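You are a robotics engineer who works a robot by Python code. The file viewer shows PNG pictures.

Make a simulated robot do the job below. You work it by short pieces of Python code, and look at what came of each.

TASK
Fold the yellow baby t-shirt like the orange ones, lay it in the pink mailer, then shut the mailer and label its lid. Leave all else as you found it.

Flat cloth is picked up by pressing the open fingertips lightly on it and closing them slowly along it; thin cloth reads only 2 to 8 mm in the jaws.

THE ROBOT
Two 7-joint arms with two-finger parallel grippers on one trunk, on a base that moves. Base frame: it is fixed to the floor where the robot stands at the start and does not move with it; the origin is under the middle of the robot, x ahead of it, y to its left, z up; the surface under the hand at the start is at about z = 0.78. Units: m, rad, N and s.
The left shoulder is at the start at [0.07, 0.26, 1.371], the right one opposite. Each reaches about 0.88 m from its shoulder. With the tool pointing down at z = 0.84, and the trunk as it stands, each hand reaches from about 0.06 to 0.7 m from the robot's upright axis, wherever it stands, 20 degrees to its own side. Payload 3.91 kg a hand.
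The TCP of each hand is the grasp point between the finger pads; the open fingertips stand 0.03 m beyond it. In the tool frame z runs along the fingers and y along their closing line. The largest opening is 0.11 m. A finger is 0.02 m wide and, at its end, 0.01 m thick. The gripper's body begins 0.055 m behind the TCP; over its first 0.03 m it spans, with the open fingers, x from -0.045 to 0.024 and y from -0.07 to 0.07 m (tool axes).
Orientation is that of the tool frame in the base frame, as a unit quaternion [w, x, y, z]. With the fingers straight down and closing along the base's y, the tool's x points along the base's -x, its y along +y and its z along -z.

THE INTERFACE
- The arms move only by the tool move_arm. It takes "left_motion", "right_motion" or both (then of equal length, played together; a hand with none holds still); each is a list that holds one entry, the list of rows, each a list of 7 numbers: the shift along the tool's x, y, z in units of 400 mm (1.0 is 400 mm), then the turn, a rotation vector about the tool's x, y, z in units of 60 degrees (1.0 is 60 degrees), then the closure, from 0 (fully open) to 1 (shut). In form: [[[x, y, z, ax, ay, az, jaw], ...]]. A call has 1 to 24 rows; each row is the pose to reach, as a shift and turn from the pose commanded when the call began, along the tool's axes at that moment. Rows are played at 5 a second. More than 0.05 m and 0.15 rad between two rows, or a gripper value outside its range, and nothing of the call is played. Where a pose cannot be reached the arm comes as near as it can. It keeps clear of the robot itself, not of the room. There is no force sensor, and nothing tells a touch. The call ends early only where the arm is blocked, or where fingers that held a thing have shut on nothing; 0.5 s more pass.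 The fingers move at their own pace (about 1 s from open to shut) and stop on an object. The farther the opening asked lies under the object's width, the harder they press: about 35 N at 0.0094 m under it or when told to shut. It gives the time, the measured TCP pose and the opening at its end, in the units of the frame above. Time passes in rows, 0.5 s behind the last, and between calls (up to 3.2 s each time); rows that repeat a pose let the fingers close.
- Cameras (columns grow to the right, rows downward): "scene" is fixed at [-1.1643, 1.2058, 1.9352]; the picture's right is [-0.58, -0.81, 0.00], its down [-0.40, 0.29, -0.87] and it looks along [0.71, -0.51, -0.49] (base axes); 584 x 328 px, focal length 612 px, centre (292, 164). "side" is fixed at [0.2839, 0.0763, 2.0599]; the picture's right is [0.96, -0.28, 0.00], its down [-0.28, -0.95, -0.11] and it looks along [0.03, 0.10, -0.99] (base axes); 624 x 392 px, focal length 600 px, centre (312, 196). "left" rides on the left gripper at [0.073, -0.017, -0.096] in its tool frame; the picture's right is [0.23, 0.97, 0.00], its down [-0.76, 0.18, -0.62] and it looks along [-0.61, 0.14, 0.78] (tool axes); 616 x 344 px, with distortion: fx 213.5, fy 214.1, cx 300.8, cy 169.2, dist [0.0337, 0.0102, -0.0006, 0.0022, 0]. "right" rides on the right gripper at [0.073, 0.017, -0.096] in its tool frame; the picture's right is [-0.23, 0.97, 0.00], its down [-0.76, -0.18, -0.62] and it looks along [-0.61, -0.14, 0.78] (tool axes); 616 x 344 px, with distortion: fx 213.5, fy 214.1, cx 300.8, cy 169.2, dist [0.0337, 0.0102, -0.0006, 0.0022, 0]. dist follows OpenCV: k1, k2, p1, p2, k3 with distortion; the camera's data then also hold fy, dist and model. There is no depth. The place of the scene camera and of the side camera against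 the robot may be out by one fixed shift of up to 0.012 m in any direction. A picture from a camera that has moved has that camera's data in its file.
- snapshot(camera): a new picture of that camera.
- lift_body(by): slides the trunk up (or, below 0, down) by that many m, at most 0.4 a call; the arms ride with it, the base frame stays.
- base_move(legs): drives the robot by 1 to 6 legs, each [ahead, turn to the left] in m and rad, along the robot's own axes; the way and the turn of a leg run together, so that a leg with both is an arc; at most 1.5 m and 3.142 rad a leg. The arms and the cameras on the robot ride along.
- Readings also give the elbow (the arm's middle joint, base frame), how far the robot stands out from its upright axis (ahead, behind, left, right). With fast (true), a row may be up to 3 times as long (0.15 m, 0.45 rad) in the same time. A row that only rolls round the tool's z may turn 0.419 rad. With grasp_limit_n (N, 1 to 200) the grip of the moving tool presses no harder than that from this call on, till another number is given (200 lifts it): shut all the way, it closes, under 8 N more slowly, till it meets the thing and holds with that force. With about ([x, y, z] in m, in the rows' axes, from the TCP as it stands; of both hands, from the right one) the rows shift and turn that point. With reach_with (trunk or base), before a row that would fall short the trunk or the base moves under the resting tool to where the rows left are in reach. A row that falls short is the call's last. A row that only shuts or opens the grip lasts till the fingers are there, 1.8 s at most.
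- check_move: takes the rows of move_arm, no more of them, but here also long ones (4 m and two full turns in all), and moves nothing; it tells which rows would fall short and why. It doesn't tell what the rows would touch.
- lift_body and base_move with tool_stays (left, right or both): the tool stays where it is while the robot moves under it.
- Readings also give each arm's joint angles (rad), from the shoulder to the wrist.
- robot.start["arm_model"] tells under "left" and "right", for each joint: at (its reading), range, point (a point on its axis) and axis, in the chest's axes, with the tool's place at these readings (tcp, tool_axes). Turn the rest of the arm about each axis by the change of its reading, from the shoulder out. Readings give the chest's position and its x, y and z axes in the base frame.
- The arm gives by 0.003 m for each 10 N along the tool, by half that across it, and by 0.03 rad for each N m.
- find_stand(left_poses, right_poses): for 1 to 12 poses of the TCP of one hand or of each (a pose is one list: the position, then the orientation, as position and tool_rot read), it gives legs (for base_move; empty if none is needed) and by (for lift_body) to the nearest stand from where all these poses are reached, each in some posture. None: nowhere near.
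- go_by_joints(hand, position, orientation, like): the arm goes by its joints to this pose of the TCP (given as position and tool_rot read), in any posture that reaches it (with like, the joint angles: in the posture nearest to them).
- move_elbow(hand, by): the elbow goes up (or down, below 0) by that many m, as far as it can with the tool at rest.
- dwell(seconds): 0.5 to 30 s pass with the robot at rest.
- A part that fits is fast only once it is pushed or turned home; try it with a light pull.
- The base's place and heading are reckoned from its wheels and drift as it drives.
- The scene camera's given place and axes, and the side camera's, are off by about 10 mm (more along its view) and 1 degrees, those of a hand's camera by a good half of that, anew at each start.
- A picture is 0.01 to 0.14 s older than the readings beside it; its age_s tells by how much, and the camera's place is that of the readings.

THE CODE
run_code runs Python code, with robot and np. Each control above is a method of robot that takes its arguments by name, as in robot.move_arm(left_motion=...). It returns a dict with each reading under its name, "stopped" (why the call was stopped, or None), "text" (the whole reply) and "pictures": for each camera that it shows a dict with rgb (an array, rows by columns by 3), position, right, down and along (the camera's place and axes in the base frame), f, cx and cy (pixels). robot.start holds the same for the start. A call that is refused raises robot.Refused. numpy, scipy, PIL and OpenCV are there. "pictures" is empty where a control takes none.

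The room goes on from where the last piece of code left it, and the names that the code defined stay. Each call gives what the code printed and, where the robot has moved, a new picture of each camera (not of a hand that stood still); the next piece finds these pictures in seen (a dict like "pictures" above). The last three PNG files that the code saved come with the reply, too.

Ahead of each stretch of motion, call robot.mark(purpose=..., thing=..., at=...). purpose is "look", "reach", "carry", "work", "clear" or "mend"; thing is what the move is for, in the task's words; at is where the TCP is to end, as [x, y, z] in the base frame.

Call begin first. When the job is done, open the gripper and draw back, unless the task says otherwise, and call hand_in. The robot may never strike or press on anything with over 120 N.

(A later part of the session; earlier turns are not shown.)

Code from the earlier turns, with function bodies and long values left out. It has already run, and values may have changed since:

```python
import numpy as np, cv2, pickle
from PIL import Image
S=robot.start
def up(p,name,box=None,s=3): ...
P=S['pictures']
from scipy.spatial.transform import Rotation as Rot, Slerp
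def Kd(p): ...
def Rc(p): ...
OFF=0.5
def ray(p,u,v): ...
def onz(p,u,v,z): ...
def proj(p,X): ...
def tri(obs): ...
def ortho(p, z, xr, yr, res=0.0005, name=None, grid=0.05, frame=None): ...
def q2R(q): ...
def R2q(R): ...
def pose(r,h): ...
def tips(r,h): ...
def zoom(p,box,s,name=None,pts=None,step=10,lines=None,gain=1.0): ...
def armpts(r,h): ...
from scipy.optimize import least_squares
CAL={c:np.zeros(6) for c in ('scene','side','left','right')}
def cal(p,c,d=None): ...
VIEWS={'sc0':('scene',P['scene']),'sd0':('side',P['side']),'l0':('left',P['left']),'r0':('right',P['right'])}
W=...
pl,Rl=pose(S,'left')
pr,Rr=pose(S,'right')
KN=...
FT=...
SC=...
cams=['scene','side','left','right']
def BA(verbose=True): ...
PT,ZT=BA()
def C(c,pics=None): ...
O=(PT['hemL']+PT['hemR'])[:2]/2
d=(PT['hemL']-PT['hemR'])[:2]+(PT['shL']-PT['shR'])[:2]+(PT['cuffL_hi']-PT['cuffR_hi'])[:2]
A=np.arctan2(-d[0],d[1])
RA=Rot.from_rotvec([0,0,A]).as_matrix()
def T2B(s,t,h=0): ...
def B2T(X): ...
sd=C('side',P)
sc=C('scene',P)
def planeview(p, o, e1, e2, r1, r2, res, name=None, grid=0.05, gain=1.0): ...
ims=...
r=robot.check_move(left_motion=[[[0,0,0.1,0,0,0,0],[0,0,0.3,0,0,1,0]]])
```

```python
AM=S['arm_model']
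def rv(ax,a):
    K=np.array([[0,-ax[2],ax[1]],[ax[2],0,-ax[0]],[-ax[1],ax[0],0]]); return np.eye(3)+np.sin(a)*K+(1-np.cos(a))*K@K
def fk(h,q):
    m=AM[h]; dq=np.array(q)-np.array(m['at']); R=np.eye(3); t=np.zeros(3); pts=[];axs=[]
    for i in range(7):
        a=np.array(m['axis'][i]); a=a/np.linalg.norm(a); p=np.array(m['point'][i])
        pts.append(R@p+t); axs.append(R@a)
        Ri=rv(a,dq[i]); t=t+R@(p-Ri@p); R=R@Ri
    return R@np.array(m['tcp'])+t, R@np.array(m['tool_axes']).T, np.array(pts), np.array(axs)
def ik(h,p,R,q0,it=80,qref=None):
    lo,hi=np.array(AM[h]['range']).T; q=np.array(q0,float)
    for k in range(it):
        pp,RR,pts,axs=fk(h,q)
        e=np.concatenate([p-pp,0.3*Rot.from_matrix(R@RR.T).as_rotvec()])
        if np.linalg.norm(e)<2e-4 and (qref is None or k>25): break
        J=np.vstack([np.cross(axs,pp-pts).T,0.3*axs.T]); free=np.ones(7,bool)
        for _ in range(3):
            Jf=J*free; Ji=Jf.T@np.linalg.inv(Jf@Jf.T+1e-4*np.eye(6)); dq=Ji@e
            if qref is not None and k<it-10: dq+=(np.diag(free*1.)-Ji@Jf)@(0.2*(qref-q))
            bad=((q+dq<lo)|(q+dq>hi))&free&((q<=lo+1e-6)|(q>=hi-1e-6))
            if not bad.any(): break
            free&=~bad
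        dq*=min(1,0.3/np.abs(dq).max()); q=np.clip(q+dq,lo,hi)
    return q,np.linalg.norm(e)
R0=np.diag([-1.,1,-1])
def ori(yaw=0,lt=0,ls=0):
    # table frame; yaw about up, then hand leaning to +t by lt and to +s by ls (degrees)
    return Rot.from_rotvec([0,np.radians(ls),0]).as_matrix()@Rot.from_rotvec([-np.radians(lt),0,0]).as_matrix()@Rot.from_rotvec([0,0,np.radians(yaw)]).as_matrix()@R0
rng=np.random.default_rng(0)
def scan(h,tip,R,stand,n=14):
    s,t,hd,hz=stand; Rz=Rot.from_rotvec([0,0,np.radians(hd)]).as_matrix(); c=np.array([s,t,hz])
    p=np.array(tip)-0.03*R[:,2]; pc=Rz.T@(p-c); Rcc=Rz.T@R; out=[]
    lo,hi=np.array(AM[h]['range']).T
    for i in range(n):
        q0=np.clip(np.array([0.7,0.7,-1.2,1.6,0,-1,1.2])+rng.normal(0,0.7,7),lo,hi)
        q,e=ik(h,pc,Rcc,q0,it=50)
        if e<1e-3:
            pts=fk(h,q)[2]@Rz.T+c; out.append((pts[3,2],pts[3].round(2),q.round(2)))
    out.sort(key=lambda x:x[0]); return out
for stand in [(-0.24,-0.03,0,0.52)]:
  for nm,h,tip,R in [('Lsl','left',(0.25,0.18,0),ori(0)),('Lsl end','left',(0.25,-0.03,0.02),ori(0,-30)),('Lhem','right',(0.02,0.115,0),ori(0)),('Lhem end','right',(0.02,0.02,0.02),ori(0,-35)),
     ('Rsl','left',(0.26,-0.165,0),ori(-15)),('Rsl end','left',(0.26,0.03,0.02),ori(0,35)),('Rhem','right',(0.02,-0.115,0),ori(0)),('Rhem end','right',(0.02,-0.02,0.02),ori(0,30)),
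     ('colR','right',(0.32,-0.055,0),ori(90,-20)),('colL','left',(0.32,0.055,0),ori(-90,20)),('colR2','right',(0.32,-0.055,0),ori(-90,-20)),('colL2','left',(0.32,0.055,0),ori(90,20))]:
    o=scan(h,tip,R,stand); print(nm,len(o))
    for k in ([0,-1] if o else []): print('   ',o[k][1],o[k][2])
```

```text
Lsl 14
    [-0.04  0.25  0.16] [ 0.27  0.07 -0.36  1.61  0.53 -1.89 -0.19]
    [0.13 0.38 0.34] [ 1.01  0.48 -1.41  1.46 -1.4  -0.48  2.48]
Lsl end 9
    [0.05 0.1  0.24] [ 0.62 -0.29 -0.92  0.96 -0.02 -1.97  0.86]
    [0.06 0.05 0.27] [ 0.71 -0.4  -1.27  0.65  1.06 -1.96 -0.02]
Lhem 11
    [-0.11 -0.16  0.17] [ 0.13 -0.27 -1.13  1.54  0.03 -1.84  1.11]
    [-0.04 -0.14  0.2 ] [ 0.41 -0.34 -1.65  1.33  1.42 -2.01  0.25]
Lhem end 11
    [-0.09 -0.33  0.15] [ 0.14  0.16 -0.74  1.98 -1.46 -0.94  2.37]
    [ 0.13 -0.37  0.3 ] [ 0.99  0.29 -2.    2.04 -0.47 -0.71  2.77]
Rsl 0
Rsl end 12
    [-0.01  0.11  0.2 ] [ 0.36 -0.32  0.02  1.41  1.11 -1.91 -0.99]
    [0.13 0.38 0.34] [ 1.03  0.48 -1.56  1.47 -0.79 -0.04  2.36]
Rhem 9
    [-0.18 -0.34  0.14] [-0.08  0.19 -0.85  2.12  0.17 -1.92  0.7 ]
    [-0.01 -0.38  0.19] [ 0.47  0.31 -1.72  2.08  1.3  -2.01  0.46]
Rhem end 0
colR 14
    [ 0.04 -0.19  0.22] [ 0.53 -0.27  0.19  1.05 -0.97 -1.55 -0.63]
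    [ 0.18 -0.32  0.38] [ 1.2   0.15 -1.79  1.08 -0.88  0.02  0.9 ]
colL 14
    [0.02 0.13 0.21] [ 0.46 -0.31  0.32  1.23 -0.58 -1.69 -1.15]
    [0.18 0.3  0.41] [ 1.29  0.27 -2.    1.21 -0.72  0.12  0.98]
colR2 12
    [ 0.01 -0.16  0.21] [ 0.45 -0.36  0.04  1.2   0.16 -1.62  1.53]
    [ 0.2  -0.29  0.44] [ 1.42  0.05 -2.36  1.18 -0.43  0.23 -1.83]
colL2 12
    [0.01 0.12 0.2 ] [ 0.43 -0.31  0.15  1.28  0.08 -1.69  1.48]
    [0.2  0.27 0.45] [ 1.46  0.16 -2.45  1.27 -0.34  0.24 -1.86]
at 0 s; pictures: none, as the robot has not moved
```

```python
import time
def selfmotion(h,pc,Rcc,q,n=60,step=0.08):
    lo,hi=np.array(AM[h]['range']).T; out=[q.copy()]
    for sg in (1,-1):
        qq=q.copy(); prev=None
        for k in range(n):
            pp,RR,pts,axs=fk(h,qq); J=np.vstack([np.cross(axs,pp-pts).T,0.3*axs.T])
            nv=np.linalg.svd(J)[2][-1]
            if prev is None: nv=nv*sg*np.sign(nv[2]+1e-9)
            elif nv@prev<0: nv=-nv
            prev=nv; e=np.concatenate([pc-pp,0.3*Rot.from_matrix(Rcc@RR.T).as_rotvec()])
            qq=qq+step*nv+J.T@np.linalg.solve(J@J.T+1e-6*np.eye(6),e)
            if (qq<lo-1e-3).any() or (qq>hi+1e-3).any(): break
            out.append(qq.copy())
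    return np.array(out)
def best(h,tip,R,stand,full=False):
    s,t,hd,hz=stand; Rz=Rot.from_rotvec([0,0,np.radians(hd)]).as_matrix(); c=np.array([s,t,hz])
    p=np.array(tip)-0.03*R[:,2]; pc=Rz.T@(p-c); Rcc=Rz.T@R
    lo,hi=np.array(AM[h]['range']).T
    for q0 in ([0.7,0.3,-1.2,1.5,-0.5,-1,1.5],[0.4,-0.2,-0.6,1.4,0.3,-1.8,0.3],[1.2,0.2,-2,1.2,-0.5,0,-1.5]):
        q,e=ik(h,pc,Rcc,np.array(q0),it=40)
        if e<1e-3:
            Q=selfmotion(h,pc,Rcc,q,step=0.15,n=30); m=np.minimum(Q-lo,hi-Q); m[:,3]-=0.4; m=m.min(1); k=m.argmax()
            if full: return m[k],Q[k],fk(h,Q[k])[2]@Rz.T+c
            return round(m[k],2)
    return -1 if not full else (-1,None,None)
LF=[('left',(0.25,0.18,0),ori(0)),('left',(0.25,-0.03,0.02),ori(0,-25)),('right',(0.02,0.115,0),ori(0)),('right',(0.02,0.02,0.02),ori(0,-30))]
RF=[('left',(0.26,-0.165,0),ori(15)),('left',(0.26,0.03,0.02),ori(0,30)),('right',(0.02,-0.115,0),ori(0)),('right',(0.02,-0.02,0.02),ori(0,20))]
t0=time.time()
for s,t in [(-0.24,-0.06),(-0.24,0.03)]:
  for hz in (0.52,0.42):
    for hd in (15,0,-15,-30):
        print(s,t,hz,hd,[best(*p,(s,t,hd,hz)) for p in LF],[best(*p,(s,t,hd,hz)) for p in RF])
print(time.time()-t0)
```

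```text
-0.24 -0.06 0.52 15 [np.float64(0.44), -1, np.float64(0.14), np.float64(0.02)] [-1, np.float64(0.53), np.float64(-0.07), np.float64(0.04)]
-0.24 -0.06 0.52 0 [np.float64(0.39), np.float64(0.02), np.float64(0.07), np.float64(0.18)] [np.float64(0.03), np.float64(0.6), np.float64(0.06), -1]
-0.24 -0.06 0.52 -15 [np.float64(0.32), np.float64(0.08), -1, np.float64(0.33)] [np.float64(0.22), np.float64(0.39), np.float64(0.08), -1]
-0.24 -0.06 0.52 -30 [np.float64(0.17), np.float64(0.22), -1, np.float64(0.22)] [np.float64(0.15), np.float64(0.21), np.float64(0.11), -1]
-0.24 -0.06 0.42 15 [np.float64(0.37), -1, np.float64(0.05), np.float64(-0.27)] [-1, np.float64(0.5), np.float64(-0.36), np.float64(0.05)]
-0.24 -0.06 0.42 0 [np.float64(0.23), -1, -1, np.float64(-0.09)] [np.float64(0.01), np.float64(0.39), np.float64(-0.18), -1]
-0.24 -0.06 0.42 -15 [np.float64(0.09), np.float64(0.16), -1, np.float64(0.06)] [np.float64(0.34), np.float64(0.15), np.float64(0.02), -1]
-0.24 -0.06 0.42 -30 [np.float64(-0.1), np.float64(0.21), -1, np.float64(0.09)] [np.float64(0.35), np.float64(-0.06), np.float64(0.03), -1]
-0.24 0.03 0.52 15 [np.float64(0.33), -1, np.float64(0.09), np.float64(-0.15)] [-1, np.float64(0.34), np.float64(-0.21), np.float64(0.1)]
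-0.24 0.03 0.52 0 [np.float64(0.28), -1, np.float64(0.12), np.float64(0.01)] [-1, np.float64(0.54), np.float64(-0.06), np.float64(0.04)]
-0.24 0.03 0.52 -15 [np.float64(0.18), -1, np.float64(0.15), np.float64(0.18)] [np.float64(0.11), np.float64(0.44), np.float64(0.07), -1]
-0.24 0.03 0.52 -30 [np.float64(0.13), np.float64(0.17), np.float64(0.04), np.float64(0.35)] [np.float64(0.23), np.float64(0.24), np.float64(0.09), -1]
-0.24 0.03 0.42 15 [np.float64(0.26), -1, np.float64(0.04), -1] [-1, np.float64(0.4), -1, np.float64(-0.17)]
-0.24 0.03 0.42 0 [np.float64(0.1), -1, np.float64(0.03), np.float64(-0.29)] [-1, np.float64(0.32), np.float64(-0.34), np.float64(0.03)]
-0.24 0.03 0.42 -15 [-1, np.float64(0.06), -1, -1] [np.float64(0.07), np.float64(0.22), np.float64(-0.15), -1]
-0.24 0.03 0.42 -30 [-1, np.float64(0.24), -1, np.float64(0.12)] [np.float64(0.43), np.float64(-0.02), np.float64(0.04), -1]
2.028661012649536
at 0 s; pictures: none, as the robot has not moved
```

```python
res=[]
t0=time.time()
for s in (-0.24,-0.28):
 for t in (-0.10,-0.03,0.04):
  for hz in (0.52,0.58):
    for hd in (10,0,-10,-20):
        st=(s,t,hd,hz)
        a=[best('left',(0.25,0.18,0),ori(0),st),best('left',(0.25,-0.03,0.02),ori(0,-15),st),best('right',(0.02,0.115,0),ori(0,0,-15),st),best('right',(0.02,0.02,0.02),ori(0,-25,-15),st)]
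        b=[best('left',(0.26,-0.165,0),ori(15),st),best('left',(0.26,0.03,0.02),ori(0,30),st),best('right',(0.02,-0.115,0),ori(0,0,-15),st),best('right',(0.02,-0.02,0.02),ori(0,15,-15),st)]
        if min(a)>0.02 or min(b)>0.02: print(st,np.array(a),np.array(b))
print(time.time()-t0)
```

```text
(-0.24, -0.1, 10, 0.52) [0.48 0.13 0.13 0.15] [-1.    0.64  0.03 -1.  ]
(-0.24, -0.1, 0, 0.52) [0.45 0.04 0.03 0.23] [ 0.14  0.6   0.11 -1.  ]
(-0.24, -0.1, -20, 0.52) [ 0.28  0.11 -1.    0.27] [0.17 0.32 0.24 0.04]
(-0.24, -0.1, 10, 0.58) [0.5  0.16 0.13 0.28] [-1.    0.67  0.23  0.05]
(-0.24, -0.1, 0, 0.58) [0.53 0.22 0.02 0.36] [0.12 0.74 0.31 0.1 ]
(-0.24, -0.1, -10, 0.58) [ 0.55  0.15 -1.    0.44] [0.28 0.61 0.39 0.16]
(-0.24, -0.1, -20, 0.58) [ 0.45  0.11 -1.    0.34] [0.31 0.49 0.43 0.08]
(-0.24, -0.03, 0, 0.52) [0.36 0.09 0.22 0.06] [-1.    0.59 -0.03 -1.  ]
(-0.24, -0.03, -20, 0.52) [0.26 0.15 0.06 0.25] [ 0.23  0.33  0.15 -1.  ]
(-0.24, -0.03, 0, 0.58) [0.47 0.17 0.23 0.2 ] [-1.    0.68  0.17  0.07]
(-0.24, -0.03, -10, 0.58) [0.44 0.19 0.14 0.29] [0.15 0.63 0.26 0.12]
(-0.24, -0.03, -20, 0.58) [0.43 0.12 0.06 0.39] [0.3  0.5  0.34 0.17]
(-0.24, 0.04, -20, 0.52) [0.14 0.13 0.24 0.12] [ 0.17  0.38  0.05 -1.  ]
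(-0.24, 0.04, -10, 0.58) [0.35 0.18 0.33 0.18] [-1.    0.66  0.16  0.12]
(-0.24, 0.04, -20, 0.58) [0.31 0.17 0.25 0.29] [0.17 0.55 0.24 0.17]
(-0.28, -0.1, 10, 0.52) [0.48 0.11 0.13 0.18] [-1.    0.64  0.08 -1.  ]
(-0.28, -0.1, -10, 0.52) [ 0.48  0.03 -1.    0.35] [0.18 0.58 0.24 0.03]
(-0.28, -0.1, -20, 0.52) [ 0.4   0.03 -1.    0.24] [0.21 0.44 0.29 0.04]
(-0.28, -0.1, 10, 0.58) [0.47 0.09 0.13 0.32] [-1.    0.48  0.27  0.09]
(-0.28, -0.1, 0, 0.58) [0.53 0.27 0.01 0.42] [0.06 0.73 0.36 0.14]
(-0.28, -0.1, -10, 0.58) [ 0.57  0.21 -1.    0.4 ] [0.27 0.73 0.44 0.14]
(-0.28, -0.1, -20, 0.58) [ 0.57  0.15 -1.    0.29] [0.35 0.62 0.41 0.04]
(-0.28, -0.03, 0, 0.52) [0.43 0.15 0.21 0.13] [-1.    0.6   0.03 -1.  ]
(-0.28, -0.03, -10, 0.52) [0.38 0.07 0.11 0.23] [ 0.13  0.57  0.14 -1.  ]
(-0.28, -0.03, -20, 0.52) [0.35 0.06 0.02 0.34] [0.22 0.45 0.24 0.04]
(-0.28, -0.03, 0, 0.58) [0.52 0.13 0.21 0.26] [-1.    0.68  0.23  0.11]
(-0.28, -0.03, -10, 0.58) [0.47 0.27 0.11 0.37] [0.09 0.71 0.33 0.16]
(-0.28, -0.03, -20, 0.58) [0.47 0.17 0.01 0.45] [0.31 0.62 0.42 0.22]
(-0.28, 0.04, -10, 0.52) [0.29 0.15 0.27 0.1 ] [-1.    0.55  0.04 -1.  ]
(-0.28, 0.04, -20, 0.52) [0.23 0.04 0.2  0.22] [0.16 0.5  0.15 0.03]
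(-0.28, 0.04, -10, 0.58) [0.41 0.15 0.3  0.27] [-1.    0.66  0.23  0.16]
(-0.28, 0.04, -20, 0.58) [0.37 0.27 0.2  0.39] [0.11 0.66 0.33 0.21]
4.131763696670532
at 0 s; pictures: none, as the robot has not moved
```

```python
# frames: T = table (s deep, t left, h up). ROOM for the fixed cameras, TOLD for the robot's own readings
ROOM=dict(o=np.array([O[0],O[1],ZT]),R=RA.copy()); TOLD=dict(o=ROOM['o'].copy(),R=RA.copy())
def toT(p,F):
    q=dict(p); q['position']=F['R'].T@(np.array(p['position'])-F['o'])
    for k in('right','down','along'): q[k]=F['R'].T@np.array(p[k])
    return q
def CT(c,pics=None):
    pics=seen if pics is None else pics
    return toT(cal(pics[c],c),ROOM if c in('scene','side') else TOLD)
def snap(c): return CT(c,robot.snapshot(camera=c)['pictures'])
def tb(p): return TOLD['o']+TOLD['R']@np.array(p,float)
def bt(p): return TOLD['R'].T@(np.array(p,float)-TOLD['o'])
LAST=S; CMD={h:[*pose(S,h),0.0] for h in('left','right')}   # commanded pose in the told frame
def resync(r=None):
    r=r or LAST
    for h in CMD: CMD[h][0],CMD[h][1]=pose(r,h)
def cur(h):  # commanded fingertip centre, rotation, opening in T
    R=TOLD['R'].T@CMD[h][1]; return bt(CMD[h][0])+0.03*R[:,2],R,0.11*(1-CMD[h][2])
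def meas(h,r=None):
    p,R=pose(r or LAST,h); R=TOLD['R'].T@R; return bt(p)+0.03*R[:,2],R,(r or LAST)[h+'_grip_width']
def rowsof(h,W_):
    p0,R0_,_=CMD[h]; out=[]
    for tip,R,w in W_:
        p=tb(np.array(tip)-0.03*R[:,2]); Rb=TOLD['R']@R
        out.append([*map(float,R0_.T@(p-p0)/0.4),*map(float,Rot.from_matrix(R0_.T@Rb).as_rotvec()/np.radians(60)),float(np.clip(1-w/0.11,0,1))])
    return out
def report(r=None):
    r=r or LAST
    for h in CMD:
        a,R,w=meas(h,r); c,Rc_,_=cur(h)
        print(h,'tip',a.round(4),'err',((a-c)*1000).round(1),'rot %.1f'%np.degrees(Rot.from_matrix(R@Rc_.T).magnitude()),'w',w,'elbow',bt(r[h+'_elbow']).round(2),'q',np.round(r[h+'_joint angles'],2))
    print('t',r['t'],'chest h %.3f'%bt(r['chest position'])[2],'stopped',r['stopped'])
def play(left=None,right=None,quiet=False,**kw):
    global LAST
    Wd={h:list(w) for h,w in(('left',left),('right',right)) if w}
    n=max(map(len,Wd.values()))
    for h in Wd: Wd[h]+=[Wd[h][-1]]*(n-len(Wd[h]))
    nc=int(np.ceil(n/24)); cuts=np.linspace(0,n,nc+1).round().astype(int)
    for a,b in zip(cuts[:-1],cuts[1:]):
        r=robot.move_arm(**{h+'_motion':[rowsof(h,w[a:b])] for h,w in Wd.items()},**kw); LAST=r
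        for h,w in Wd.items():
            tip,R,o=w[b-1]; CMD[h]=[tb(np.array(tip)-0.03*R[:,2]),TOLD['R']@R,float(np.clip(1-o/0.11,0,1))]
        if r['stopped']:
            print('STOPPED',r['text']); break
    if not quiet: report()
    return r
def check(left=None,right=None):
    out=[]
    for h,w in(('left',left),('right',right)):
        if w:
            idx=np.unique(np.linspace(0,len(w)-1,min(24,len(w))).round().astype(int))
            out.append((h,robot.check_move(**{h+'_motion':[rowsof(h,[w[i] for i in idx])]})['text']))
    return out
from scipy.interpolate import PchipInterpolator, CubicSpline
def path(keys,n=None,v=0.035,wv=0.11,ease=True):
    # keys: (tip,R,opening); the first is the start. Smooth, eased, n rows (or as many as v m and wv rad a row need)
    Pk=np.array([k[0] for k in keys],float); Rk=Rot.from_matrix([k[1] for k in keys]); wk=np.array([k[2] for k in keys],float)
    seg=np.maximum(np.maximum(np.linalg.norm(np.diff(Pk,axis=0),axis=1)/v,(Rk[:-1].inv()*Rk[1:]).magnitude()/wv),1e-3)
    u=np.concatenate([[0],np.cumsum(seg)]); f=PchipInterpolator(u,Pk) if len(keys)>2 else (lambda x:Pk[0]+np.outer(x/u[-1],Pk[1]-Pk[0]))
    sl=Slerp(u,Rk); auto=n is None
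    if auto: n=max(2,int(np.ceil(u[-1]*(1.25 if ease else 1))))
    while True:
        x=np.arange(1,n+1)/n
        if ease: x=0.5*x+0.5*(3*x**2-2*x**3)
        x=np.minimum(x*u[-1],u[-1]); Wp=list(zip(f(x),sl(x).as_matrix(),np.interp(x,u,wk)))
        al=[keys[0]]+Wp; tc=np.array([np.array(a[0])-0.03*a[1][:,2] for a in al]); rr=Rot.from_matrix([a[1] for a in al])
        if not auto or (np.linalg.norm(np.diff(tc,axis=0),axis=1).max()<0.047 and (rr[:-1].inv()*rr[1:]).magnitude().max()<0.143): return Wp
        n+=1
def path2(kl,kr,**kw):
    n=max(len(path(kl,**kw)),len(path(kr,**kw))); kw.pop('n',None)
    return path(kl,n=n,**kw),path(kr,n=n,**kw)
def mark(purpose,thing,k): robot.mark(purpose=purpose,thing=thing,at=[float(x) for x in tb(np.array(k[0])-0.03*k[1][:,2])])
Rr=ori(0,0,-15); tipb=np.array([0.28,0.11,0.905])
k=(bt(tipb),Rr,0.04)
w=path([cur('right'),k]); print(len(w),check(right=w))
mark('reach','yellow baby t-shirt',k); play(right=w);
```

```text
5 [('right', 'every row is in reach')]
left tip [ 0.1245 -0.0144  0.1589] err [ 0.3  0.3 -0.3] rot 0.0 w 0.11 elbow [0.08 0.21 0.52] q [ 0.95  1.31 -1.47  2.31 -1.28 -0.44  2.49]
right tip [ 0.0322 -0.3119  0.1255] err [-0.  0.  0.] rot 0.3 w 0.04 elbow [-0.12 -0.59  0.25] q [ 0.4  -0.09 -1.54  1.86  0.46 -1.91  0.83]
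t 1.6 chest h 0.592 stopped None
at 2 s; pictures: scene, right, side
```

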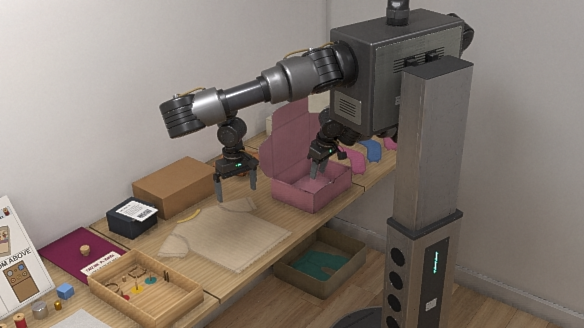

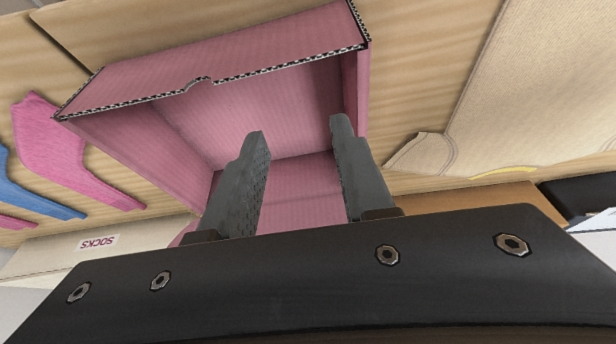

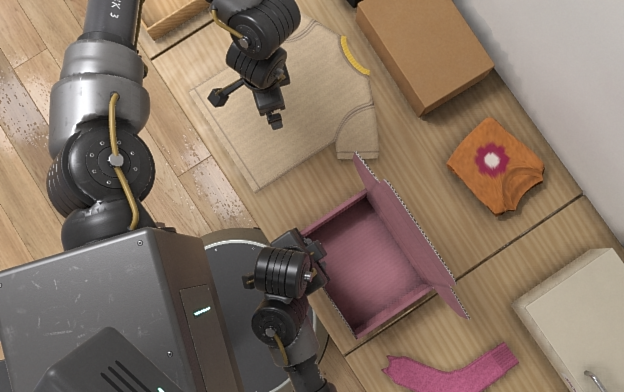

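```python
P1=dict(seen); R1=LAST
def boxlines(s0=0.010,s1=0.194,t0=-0.497,t1=-0.2597,H=0.079):
    top=[(s0,t0,H),(s0,t1,H),(s1,t1,H),(s1,t0,H),(s0,t0,H)]
    return [top,[(s0,t0,H),(s0,t0,0),(s0,t1,0),(s0,t1,H)]]
SH=[B2T(PT[n]) for n in('hemL','pitL','cuffL_lo','cuffL_hi','shL','colL','colR','shR','cuffR_hi','cuffR_lo','pitR','hemR','hemL')]
zoom(CT('right'),(30,0,616,250),3,'a.png',lines=boxlines()+[SH],step=20)
zoom(CT('side'),(270,140,490,360),6,'b.png',lines=boxlines())
zoom(CT('right'),(320,0,400,70),14,'c.png');
```

```text
at 2 s; pictures: a.png, b.png, c.png
```

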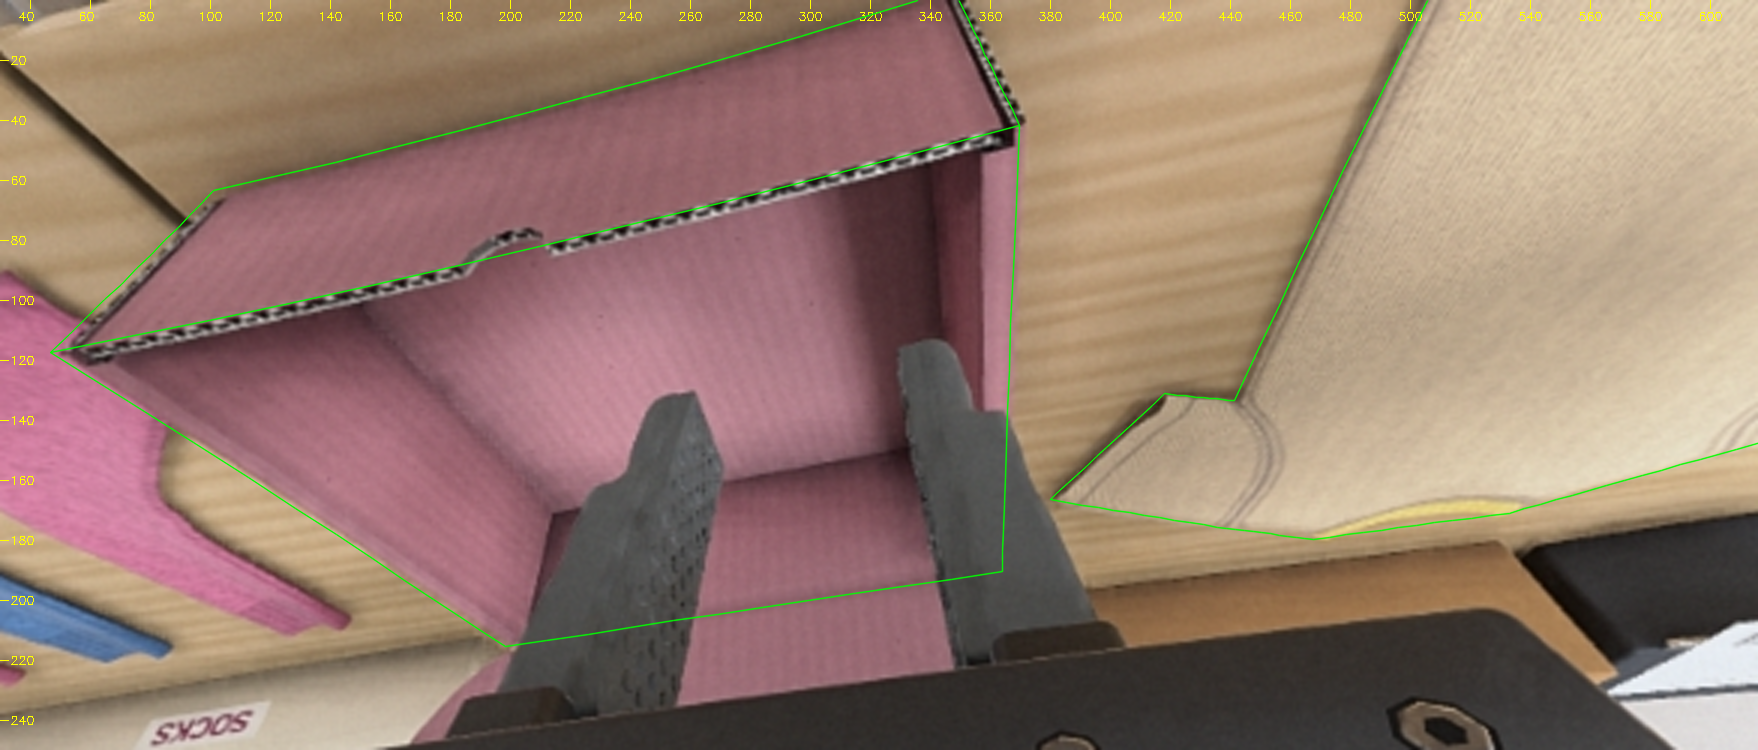

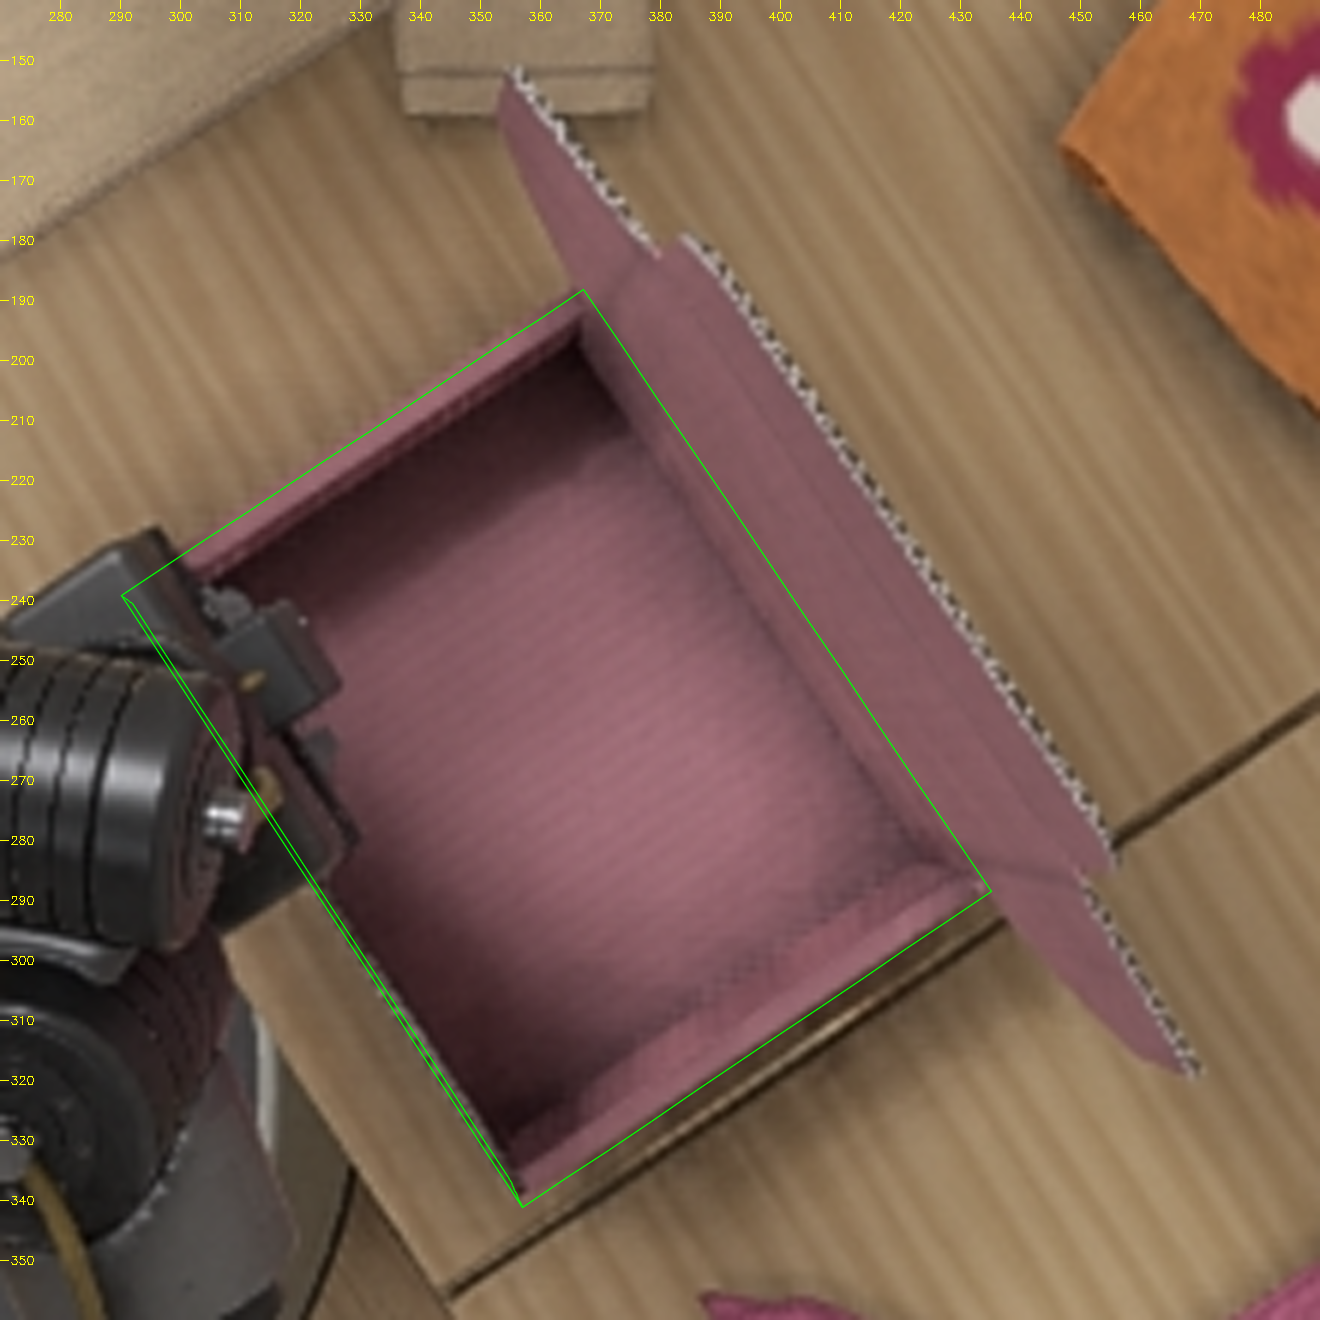

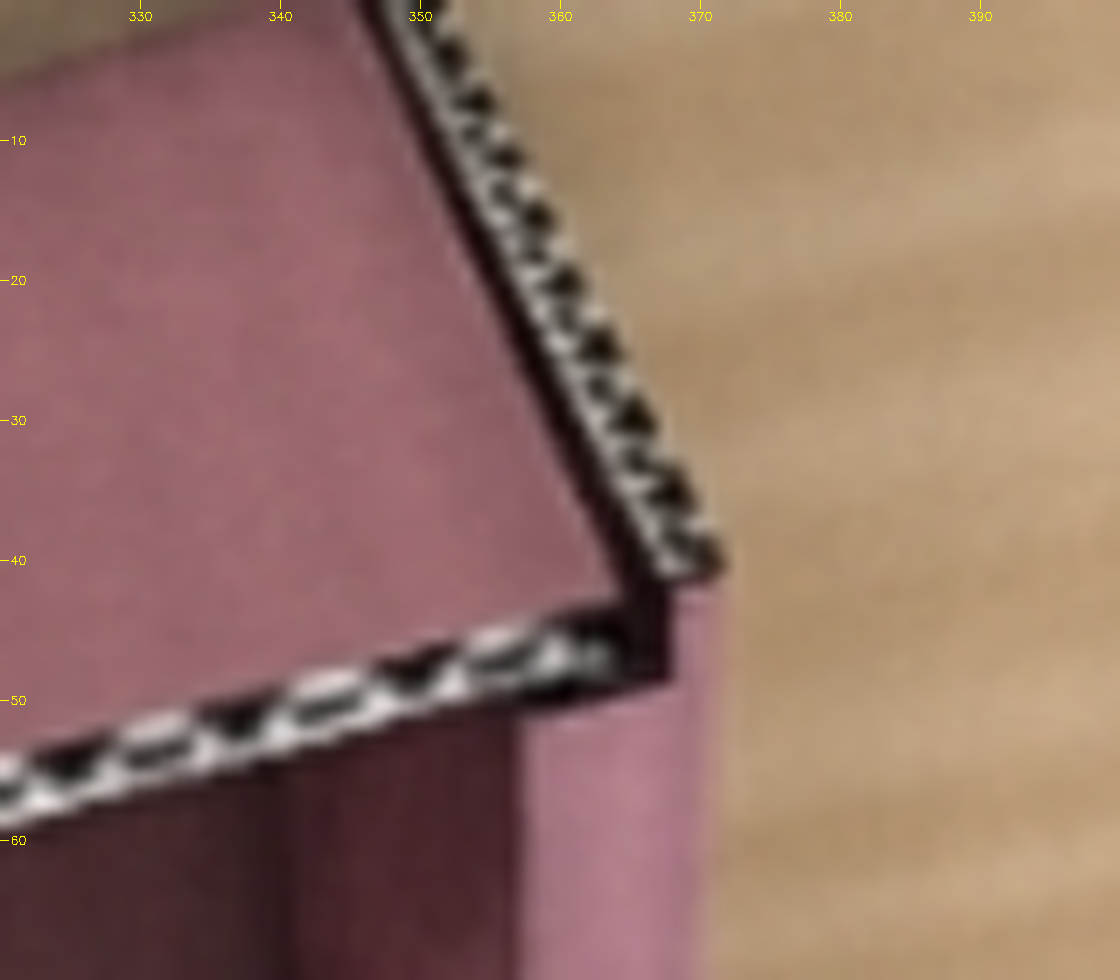

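```python
robot.mark(purpose='reach',thing='yellow baby t-shirt',at=[float(x) for x in tb((0.125,0.31,0.19))])
r=robot.base_move(legs=[[0,1.85],[0.327,0],[0,-1.85]]); LAST=r; print(r['text']); resync(); report()
print(bt([*r['robot x, y, heading'][:2],0]))
```

```text
t: 12.8
left_position: [0.189, 0.7371, 0.9682]
left_tool_rot: [0.0, 0.002, 1.0, 0.0]
left_grip_width: 0.11
left_joint angles: [0.951, 1.312, -1.47, 2.307, -1.286, -0.443, 2.492]
left_elbow: [0.081, 0.934, 1.301]
right_position: [0.1767, 0.4233, 0.9337]
right_tool_rot: [0.131, -0.142, 0.981, 0.021]
right_grip_width: 0.04
right_joint angles: [0.4, -0.08, -1.545, 1.862, 0.464, -1.899, 0.831]
right_elbow: [0.12, 0.117, 1.026]
trunk travel left (down, up): [-0.881, 0.059]
robot x, y, heading: [-0.093, 0.3171, -0.01]
stands out: [0.37, 0.28, 0.69, 0.32]
chest position: [-0.0957, 0.3176, 1.3713]
chest axes: [[1.0, -0.004, 0.0], [0.004, 1.0, -0.0005], [0.0, 0.0005, 1.0]]
left tip [0.1253 0.3148 0.1587] err [0. 0. 0.] rot 0.0 w 0.11 elbow [0.08 0.53 0.52] q [ 0.95  1.31 -1.47  2.31 -1.29 -0.44  2.49]
right tip [0.0313 0.0179 0.1252] err [0. 0. 0.] rot 0.0 w 0.04 elbow [-0.12 -0.26  0.25] q [ 0.4  -0.08 -1.54  1.86  0.46 -1.9   0.83]
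t 12.8 chest h 0.592 stopped None
[-0.26547192 -0.0064054  -0.77952918]
at 13 s; pictures: scene, right, left, side
```

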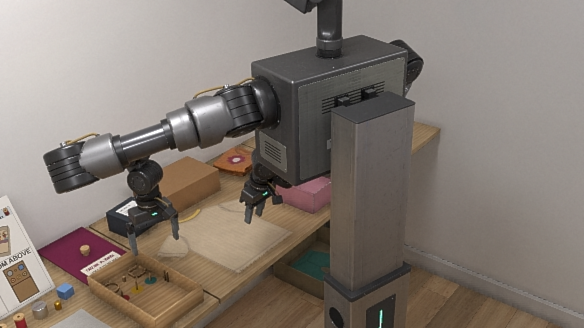

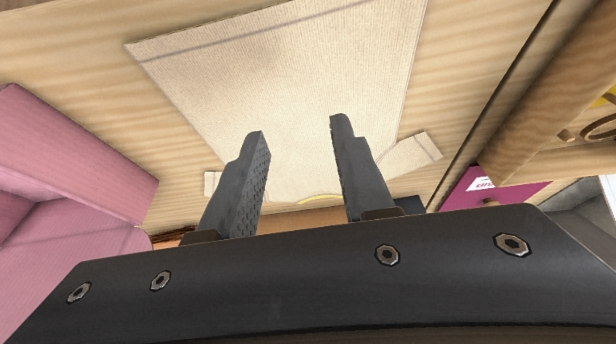

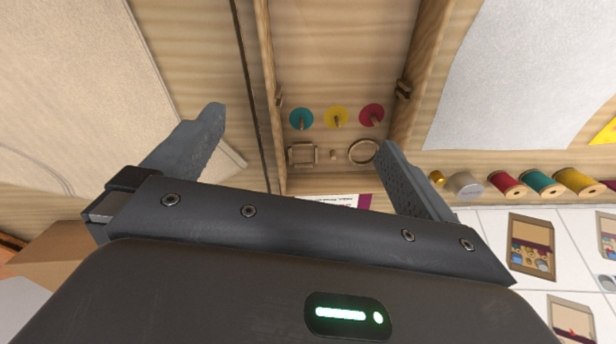

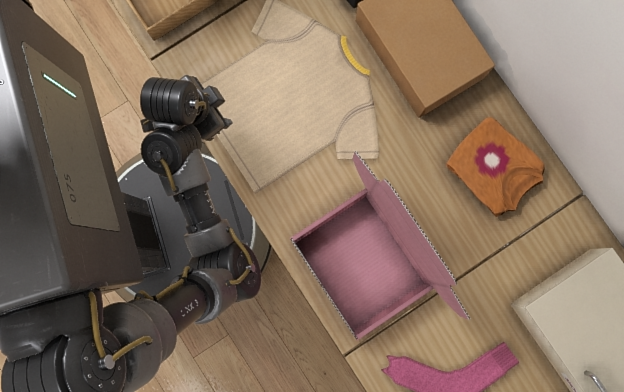

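```python
P2=dict(seen); R2=LAST
zoom(CT('right'),(0,0,560,240),3,'a.png',lines=boxlines()+[SH],step=20)
zoom(CT('left'),(0,0,400,220),4,'b.png',lines=[SH],step=20)
fr=[robot.snapshot(camera='scene')['pictures']['scene']['rgb'].astype(float) for _ in range(4)]
q=CT('scene'); q['rgb']=np.mean(fr,0).astype(np.uint8)
zoom(q,(200,135,270,190),18,'c.png',gain=1.4);
```

```text
at 13 s; pictures: a.png, b.png, c.png
```

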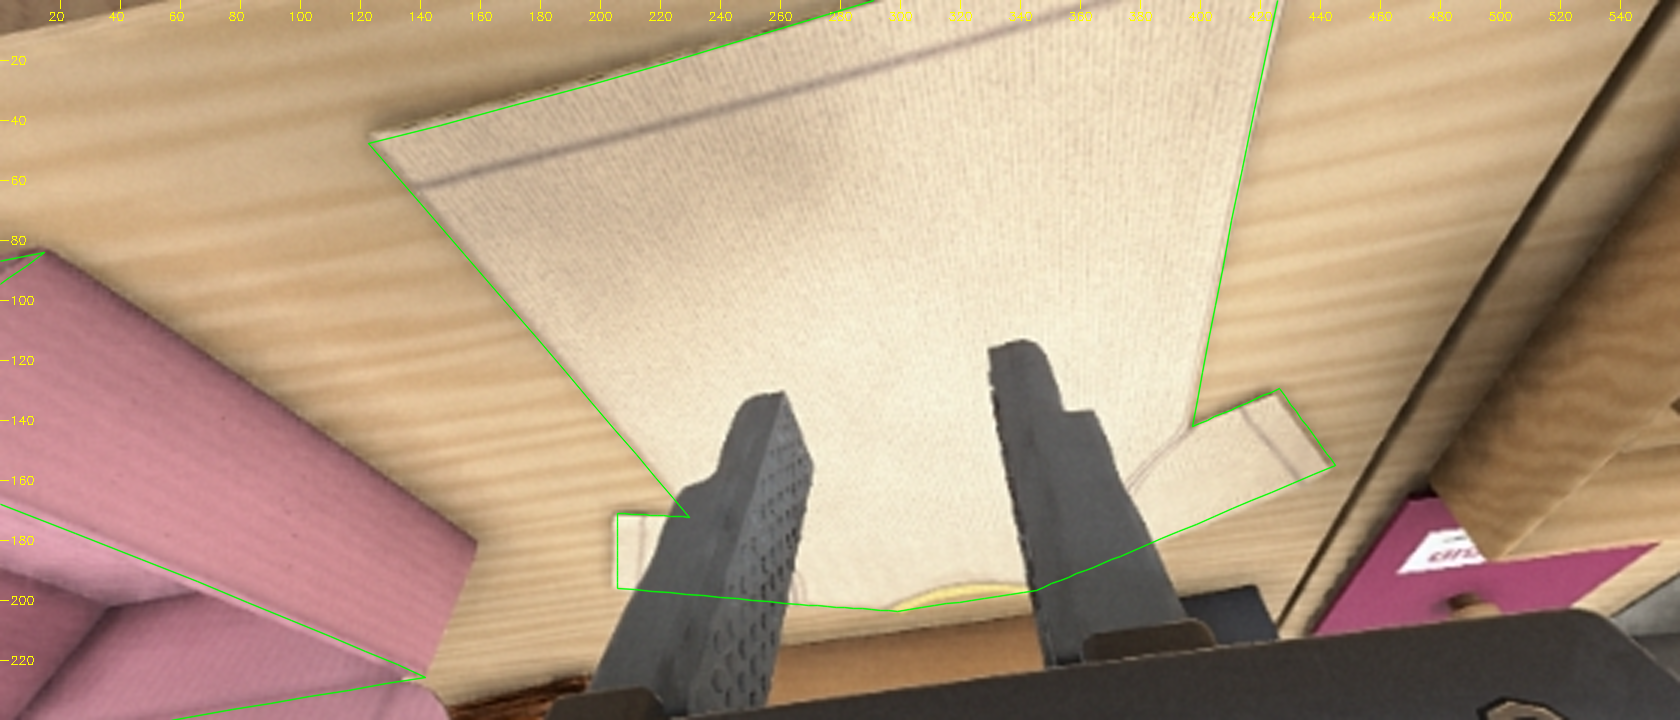

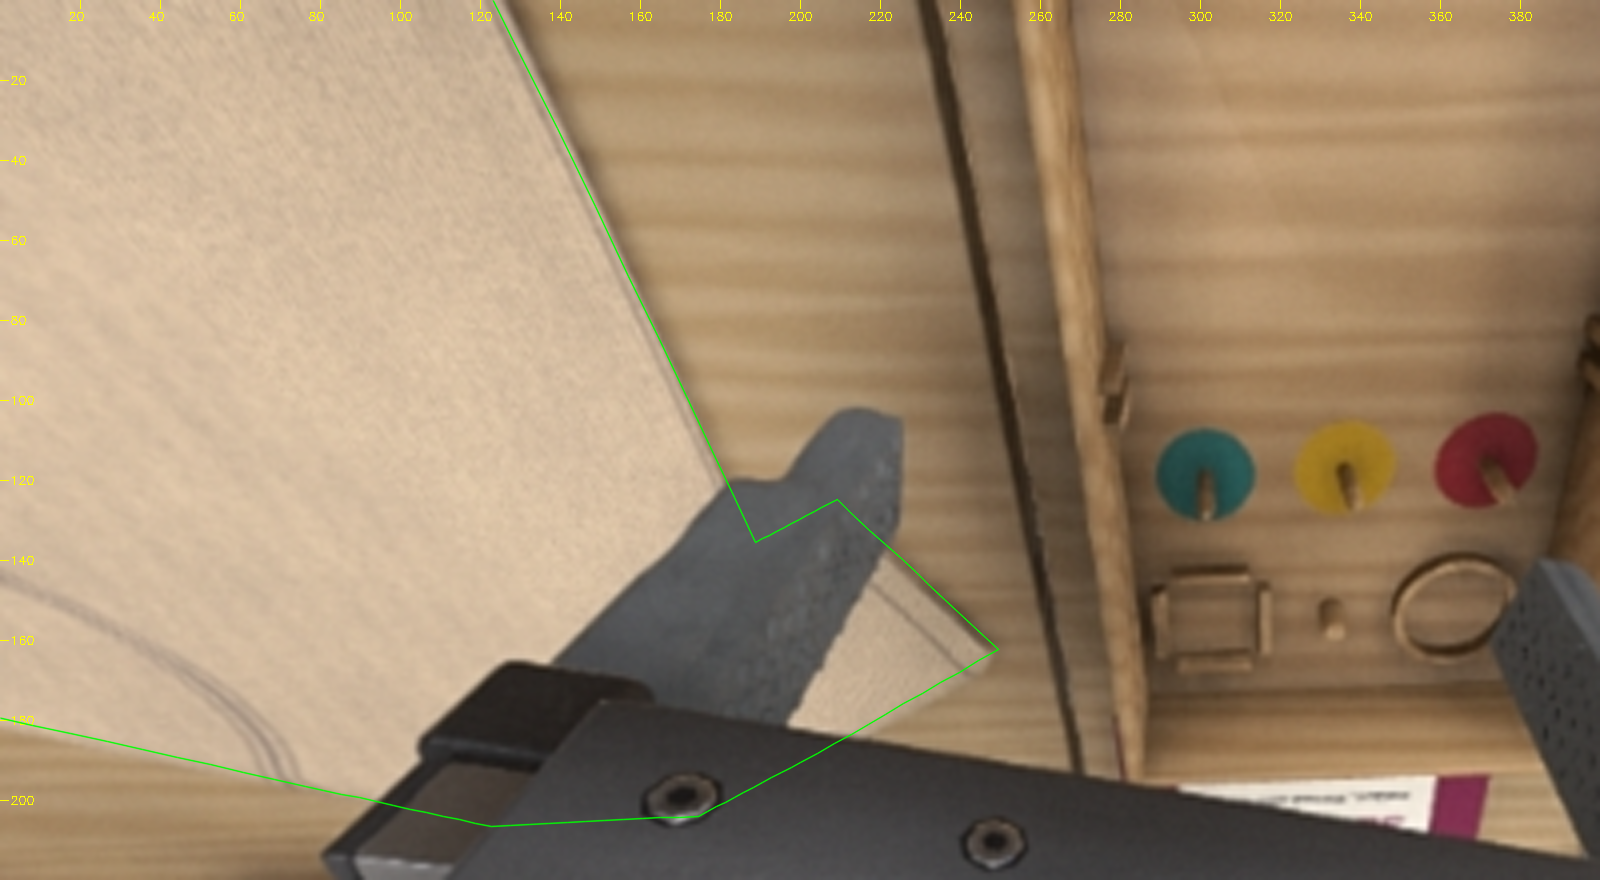

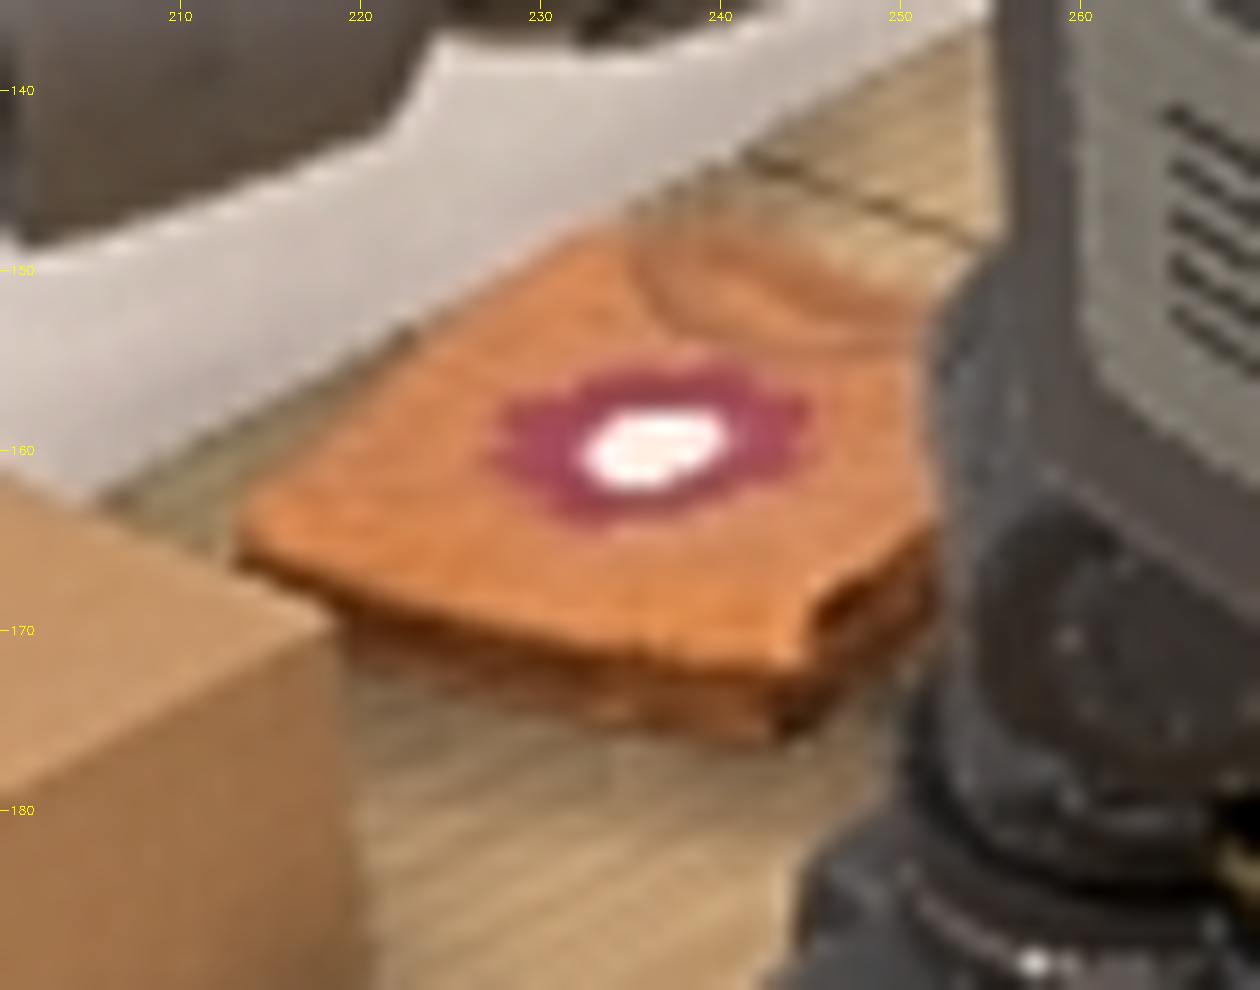

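```python
def chestT(r=None):
    r=r or LAST; return bt(r['chest position']),TOLD['R'].T@np.array(r['chest axes']).T
def sim(h,Wp,q0=None,dz=0):
    c,Rch=chestT(); c=c+[0,0,dz]; q=np.array(LAST[h+'_joint angles'] if q0 is None else q0,float); out=[]
    lo,hi=np.array(AM[h]['range']).T
    for tip,R,w in Wp:
        q,e=ik(h,Rch.T@(np.array(tip)-0.03*R[:,2]-c),Rch.T@R,q,it=40)
        out.append((q.copy(),e,fk(h,q)[2]@Rch.T+c,np.minimum(q-lo,hi-q).min()))
    return out
def arc(s,t0,tf,he,lean1,n,R_a,ls=0,yaw1=0,hk=0.85,s1=None):
    # fingertip path of a fold about the line t=tf
    r=abs(t0-tf); sg=np.sign(t0-tf); pe=np.pi-np.arcsin(min(0.9,he/(r*hk))); out=[]
    Rb=ori(yaw1,-sg*lean1,ls); sl=Slerp([0,1],Rot.from_matrix([R_a,Rb]))
    for i in range(1,n+1):
        x=i/n; x=0.4*x+0.6*(3*x*x-2*x**3); ph=pe*x
        out.append((np.array([s if s1 is None else s+(s1-s)*x,tf+sg*r*np.cos(ph),hk*r*np.sin(ph)]),sl(x).as_matrix(),0.0))
    return out
kl=(np.array([0.245,0.1815,0.03]),ori(0),0.034); kr=(np.array([0.018,0.115,0.03]),ori(0),0.028)
wl,wr=path2([cur('left'),(np.array([0.225,0.205,0.085]),ori(-3),0.04),kl],[cur('right'),kr])
al=arc(0.245,0.165,0.074,0.025,25,14,ori(0)); ar=arc(0.018,0.101,0.074,0.016,35,14,ori(0),ls=-10)
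print(len(wl),check(wl+al,wr+ar))
for h,w in(('left',wl+al),('right',wr+ar)):
    o=sim(h,w)
    for i in (len(wl)-1,len(wl)+6,-1): print(h,o[i][0].round(2),round(o[i][1],4),o[i][2][3:6].round(2).tolist(),o[i][3].round(2))
```

```text
9 [('left', 'left hand would fall short: row 17, 18 (row 17: joint 5, 7 at its end (1 is at the shoulder); short by 0.013 m and 0.017 rad; another posture of the arm reaches the last pose; with reach_with the robot looks for a place from which the rows are in reach)'), ('right', "right hand would fall short: row 2, 3, 4, 5, 6, 7, 8, 9, 10, 11, 12, 13, 14, 15, 16, 17, 18, 19, 20, 21, 22, 23 (row 2: the arm would meet the robot's body; short by 0.008 m and 0.017 rad; another posture of the arm reaches the last pose; with reach_with the robot looks for a place from which the rows are in reach)")]
left [ 0.91  0.77 -1.49  1.59 -1.17 -0.46  2.57] 0.0 [[0.17, 0.39, 0.41], [0.27, 0.2, 0.32], [0.24, 0.18, 0.25]] 0.3
left [ 1.16  0.41 -1.71  1.49 -1.47 -0.39  3.  ] 0.0007 [[0.22, 0.24, 0.44], [0.27, 0.03, 0.36], [0.25, 0.04, 0.29]] 0.0
left [ 1.12 -0.17 -2.    0.64 -1.43 -0.17  2.81] 0.0001 [[0.16, 0.04, 0.42], [0.26, -0.13, 0.3], [0.24, -0.11, 0.22]] 0.04
right [ 0.15 -0.4  -1.28  1.22  0.42 -1.65  0.59] 0.0 [[-0.17, -0.13, 0.26], [-0.05, 0.07, 0.24], [0.02, 0.11, 0.25]] 0.01
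right [-0.1  -0.26 -0.93  1.52  0.25 -1.43  0.34] 0.0 [[-0.26, -0.15, 0.23], [-0.07, -0.01, 0.23], [0.0, 0.02, 0.23]] 0.14
right [-0.31 -0.4  -0.25  1.6  -0.64 -1.27  0.39] 0.0 [[-0.3, -0.1, 0.25], [-0.08, -0.11, 0.18], [-0.01, -0.07, 0.19]] 0.0
at 13 s; pictures: scene, side
```

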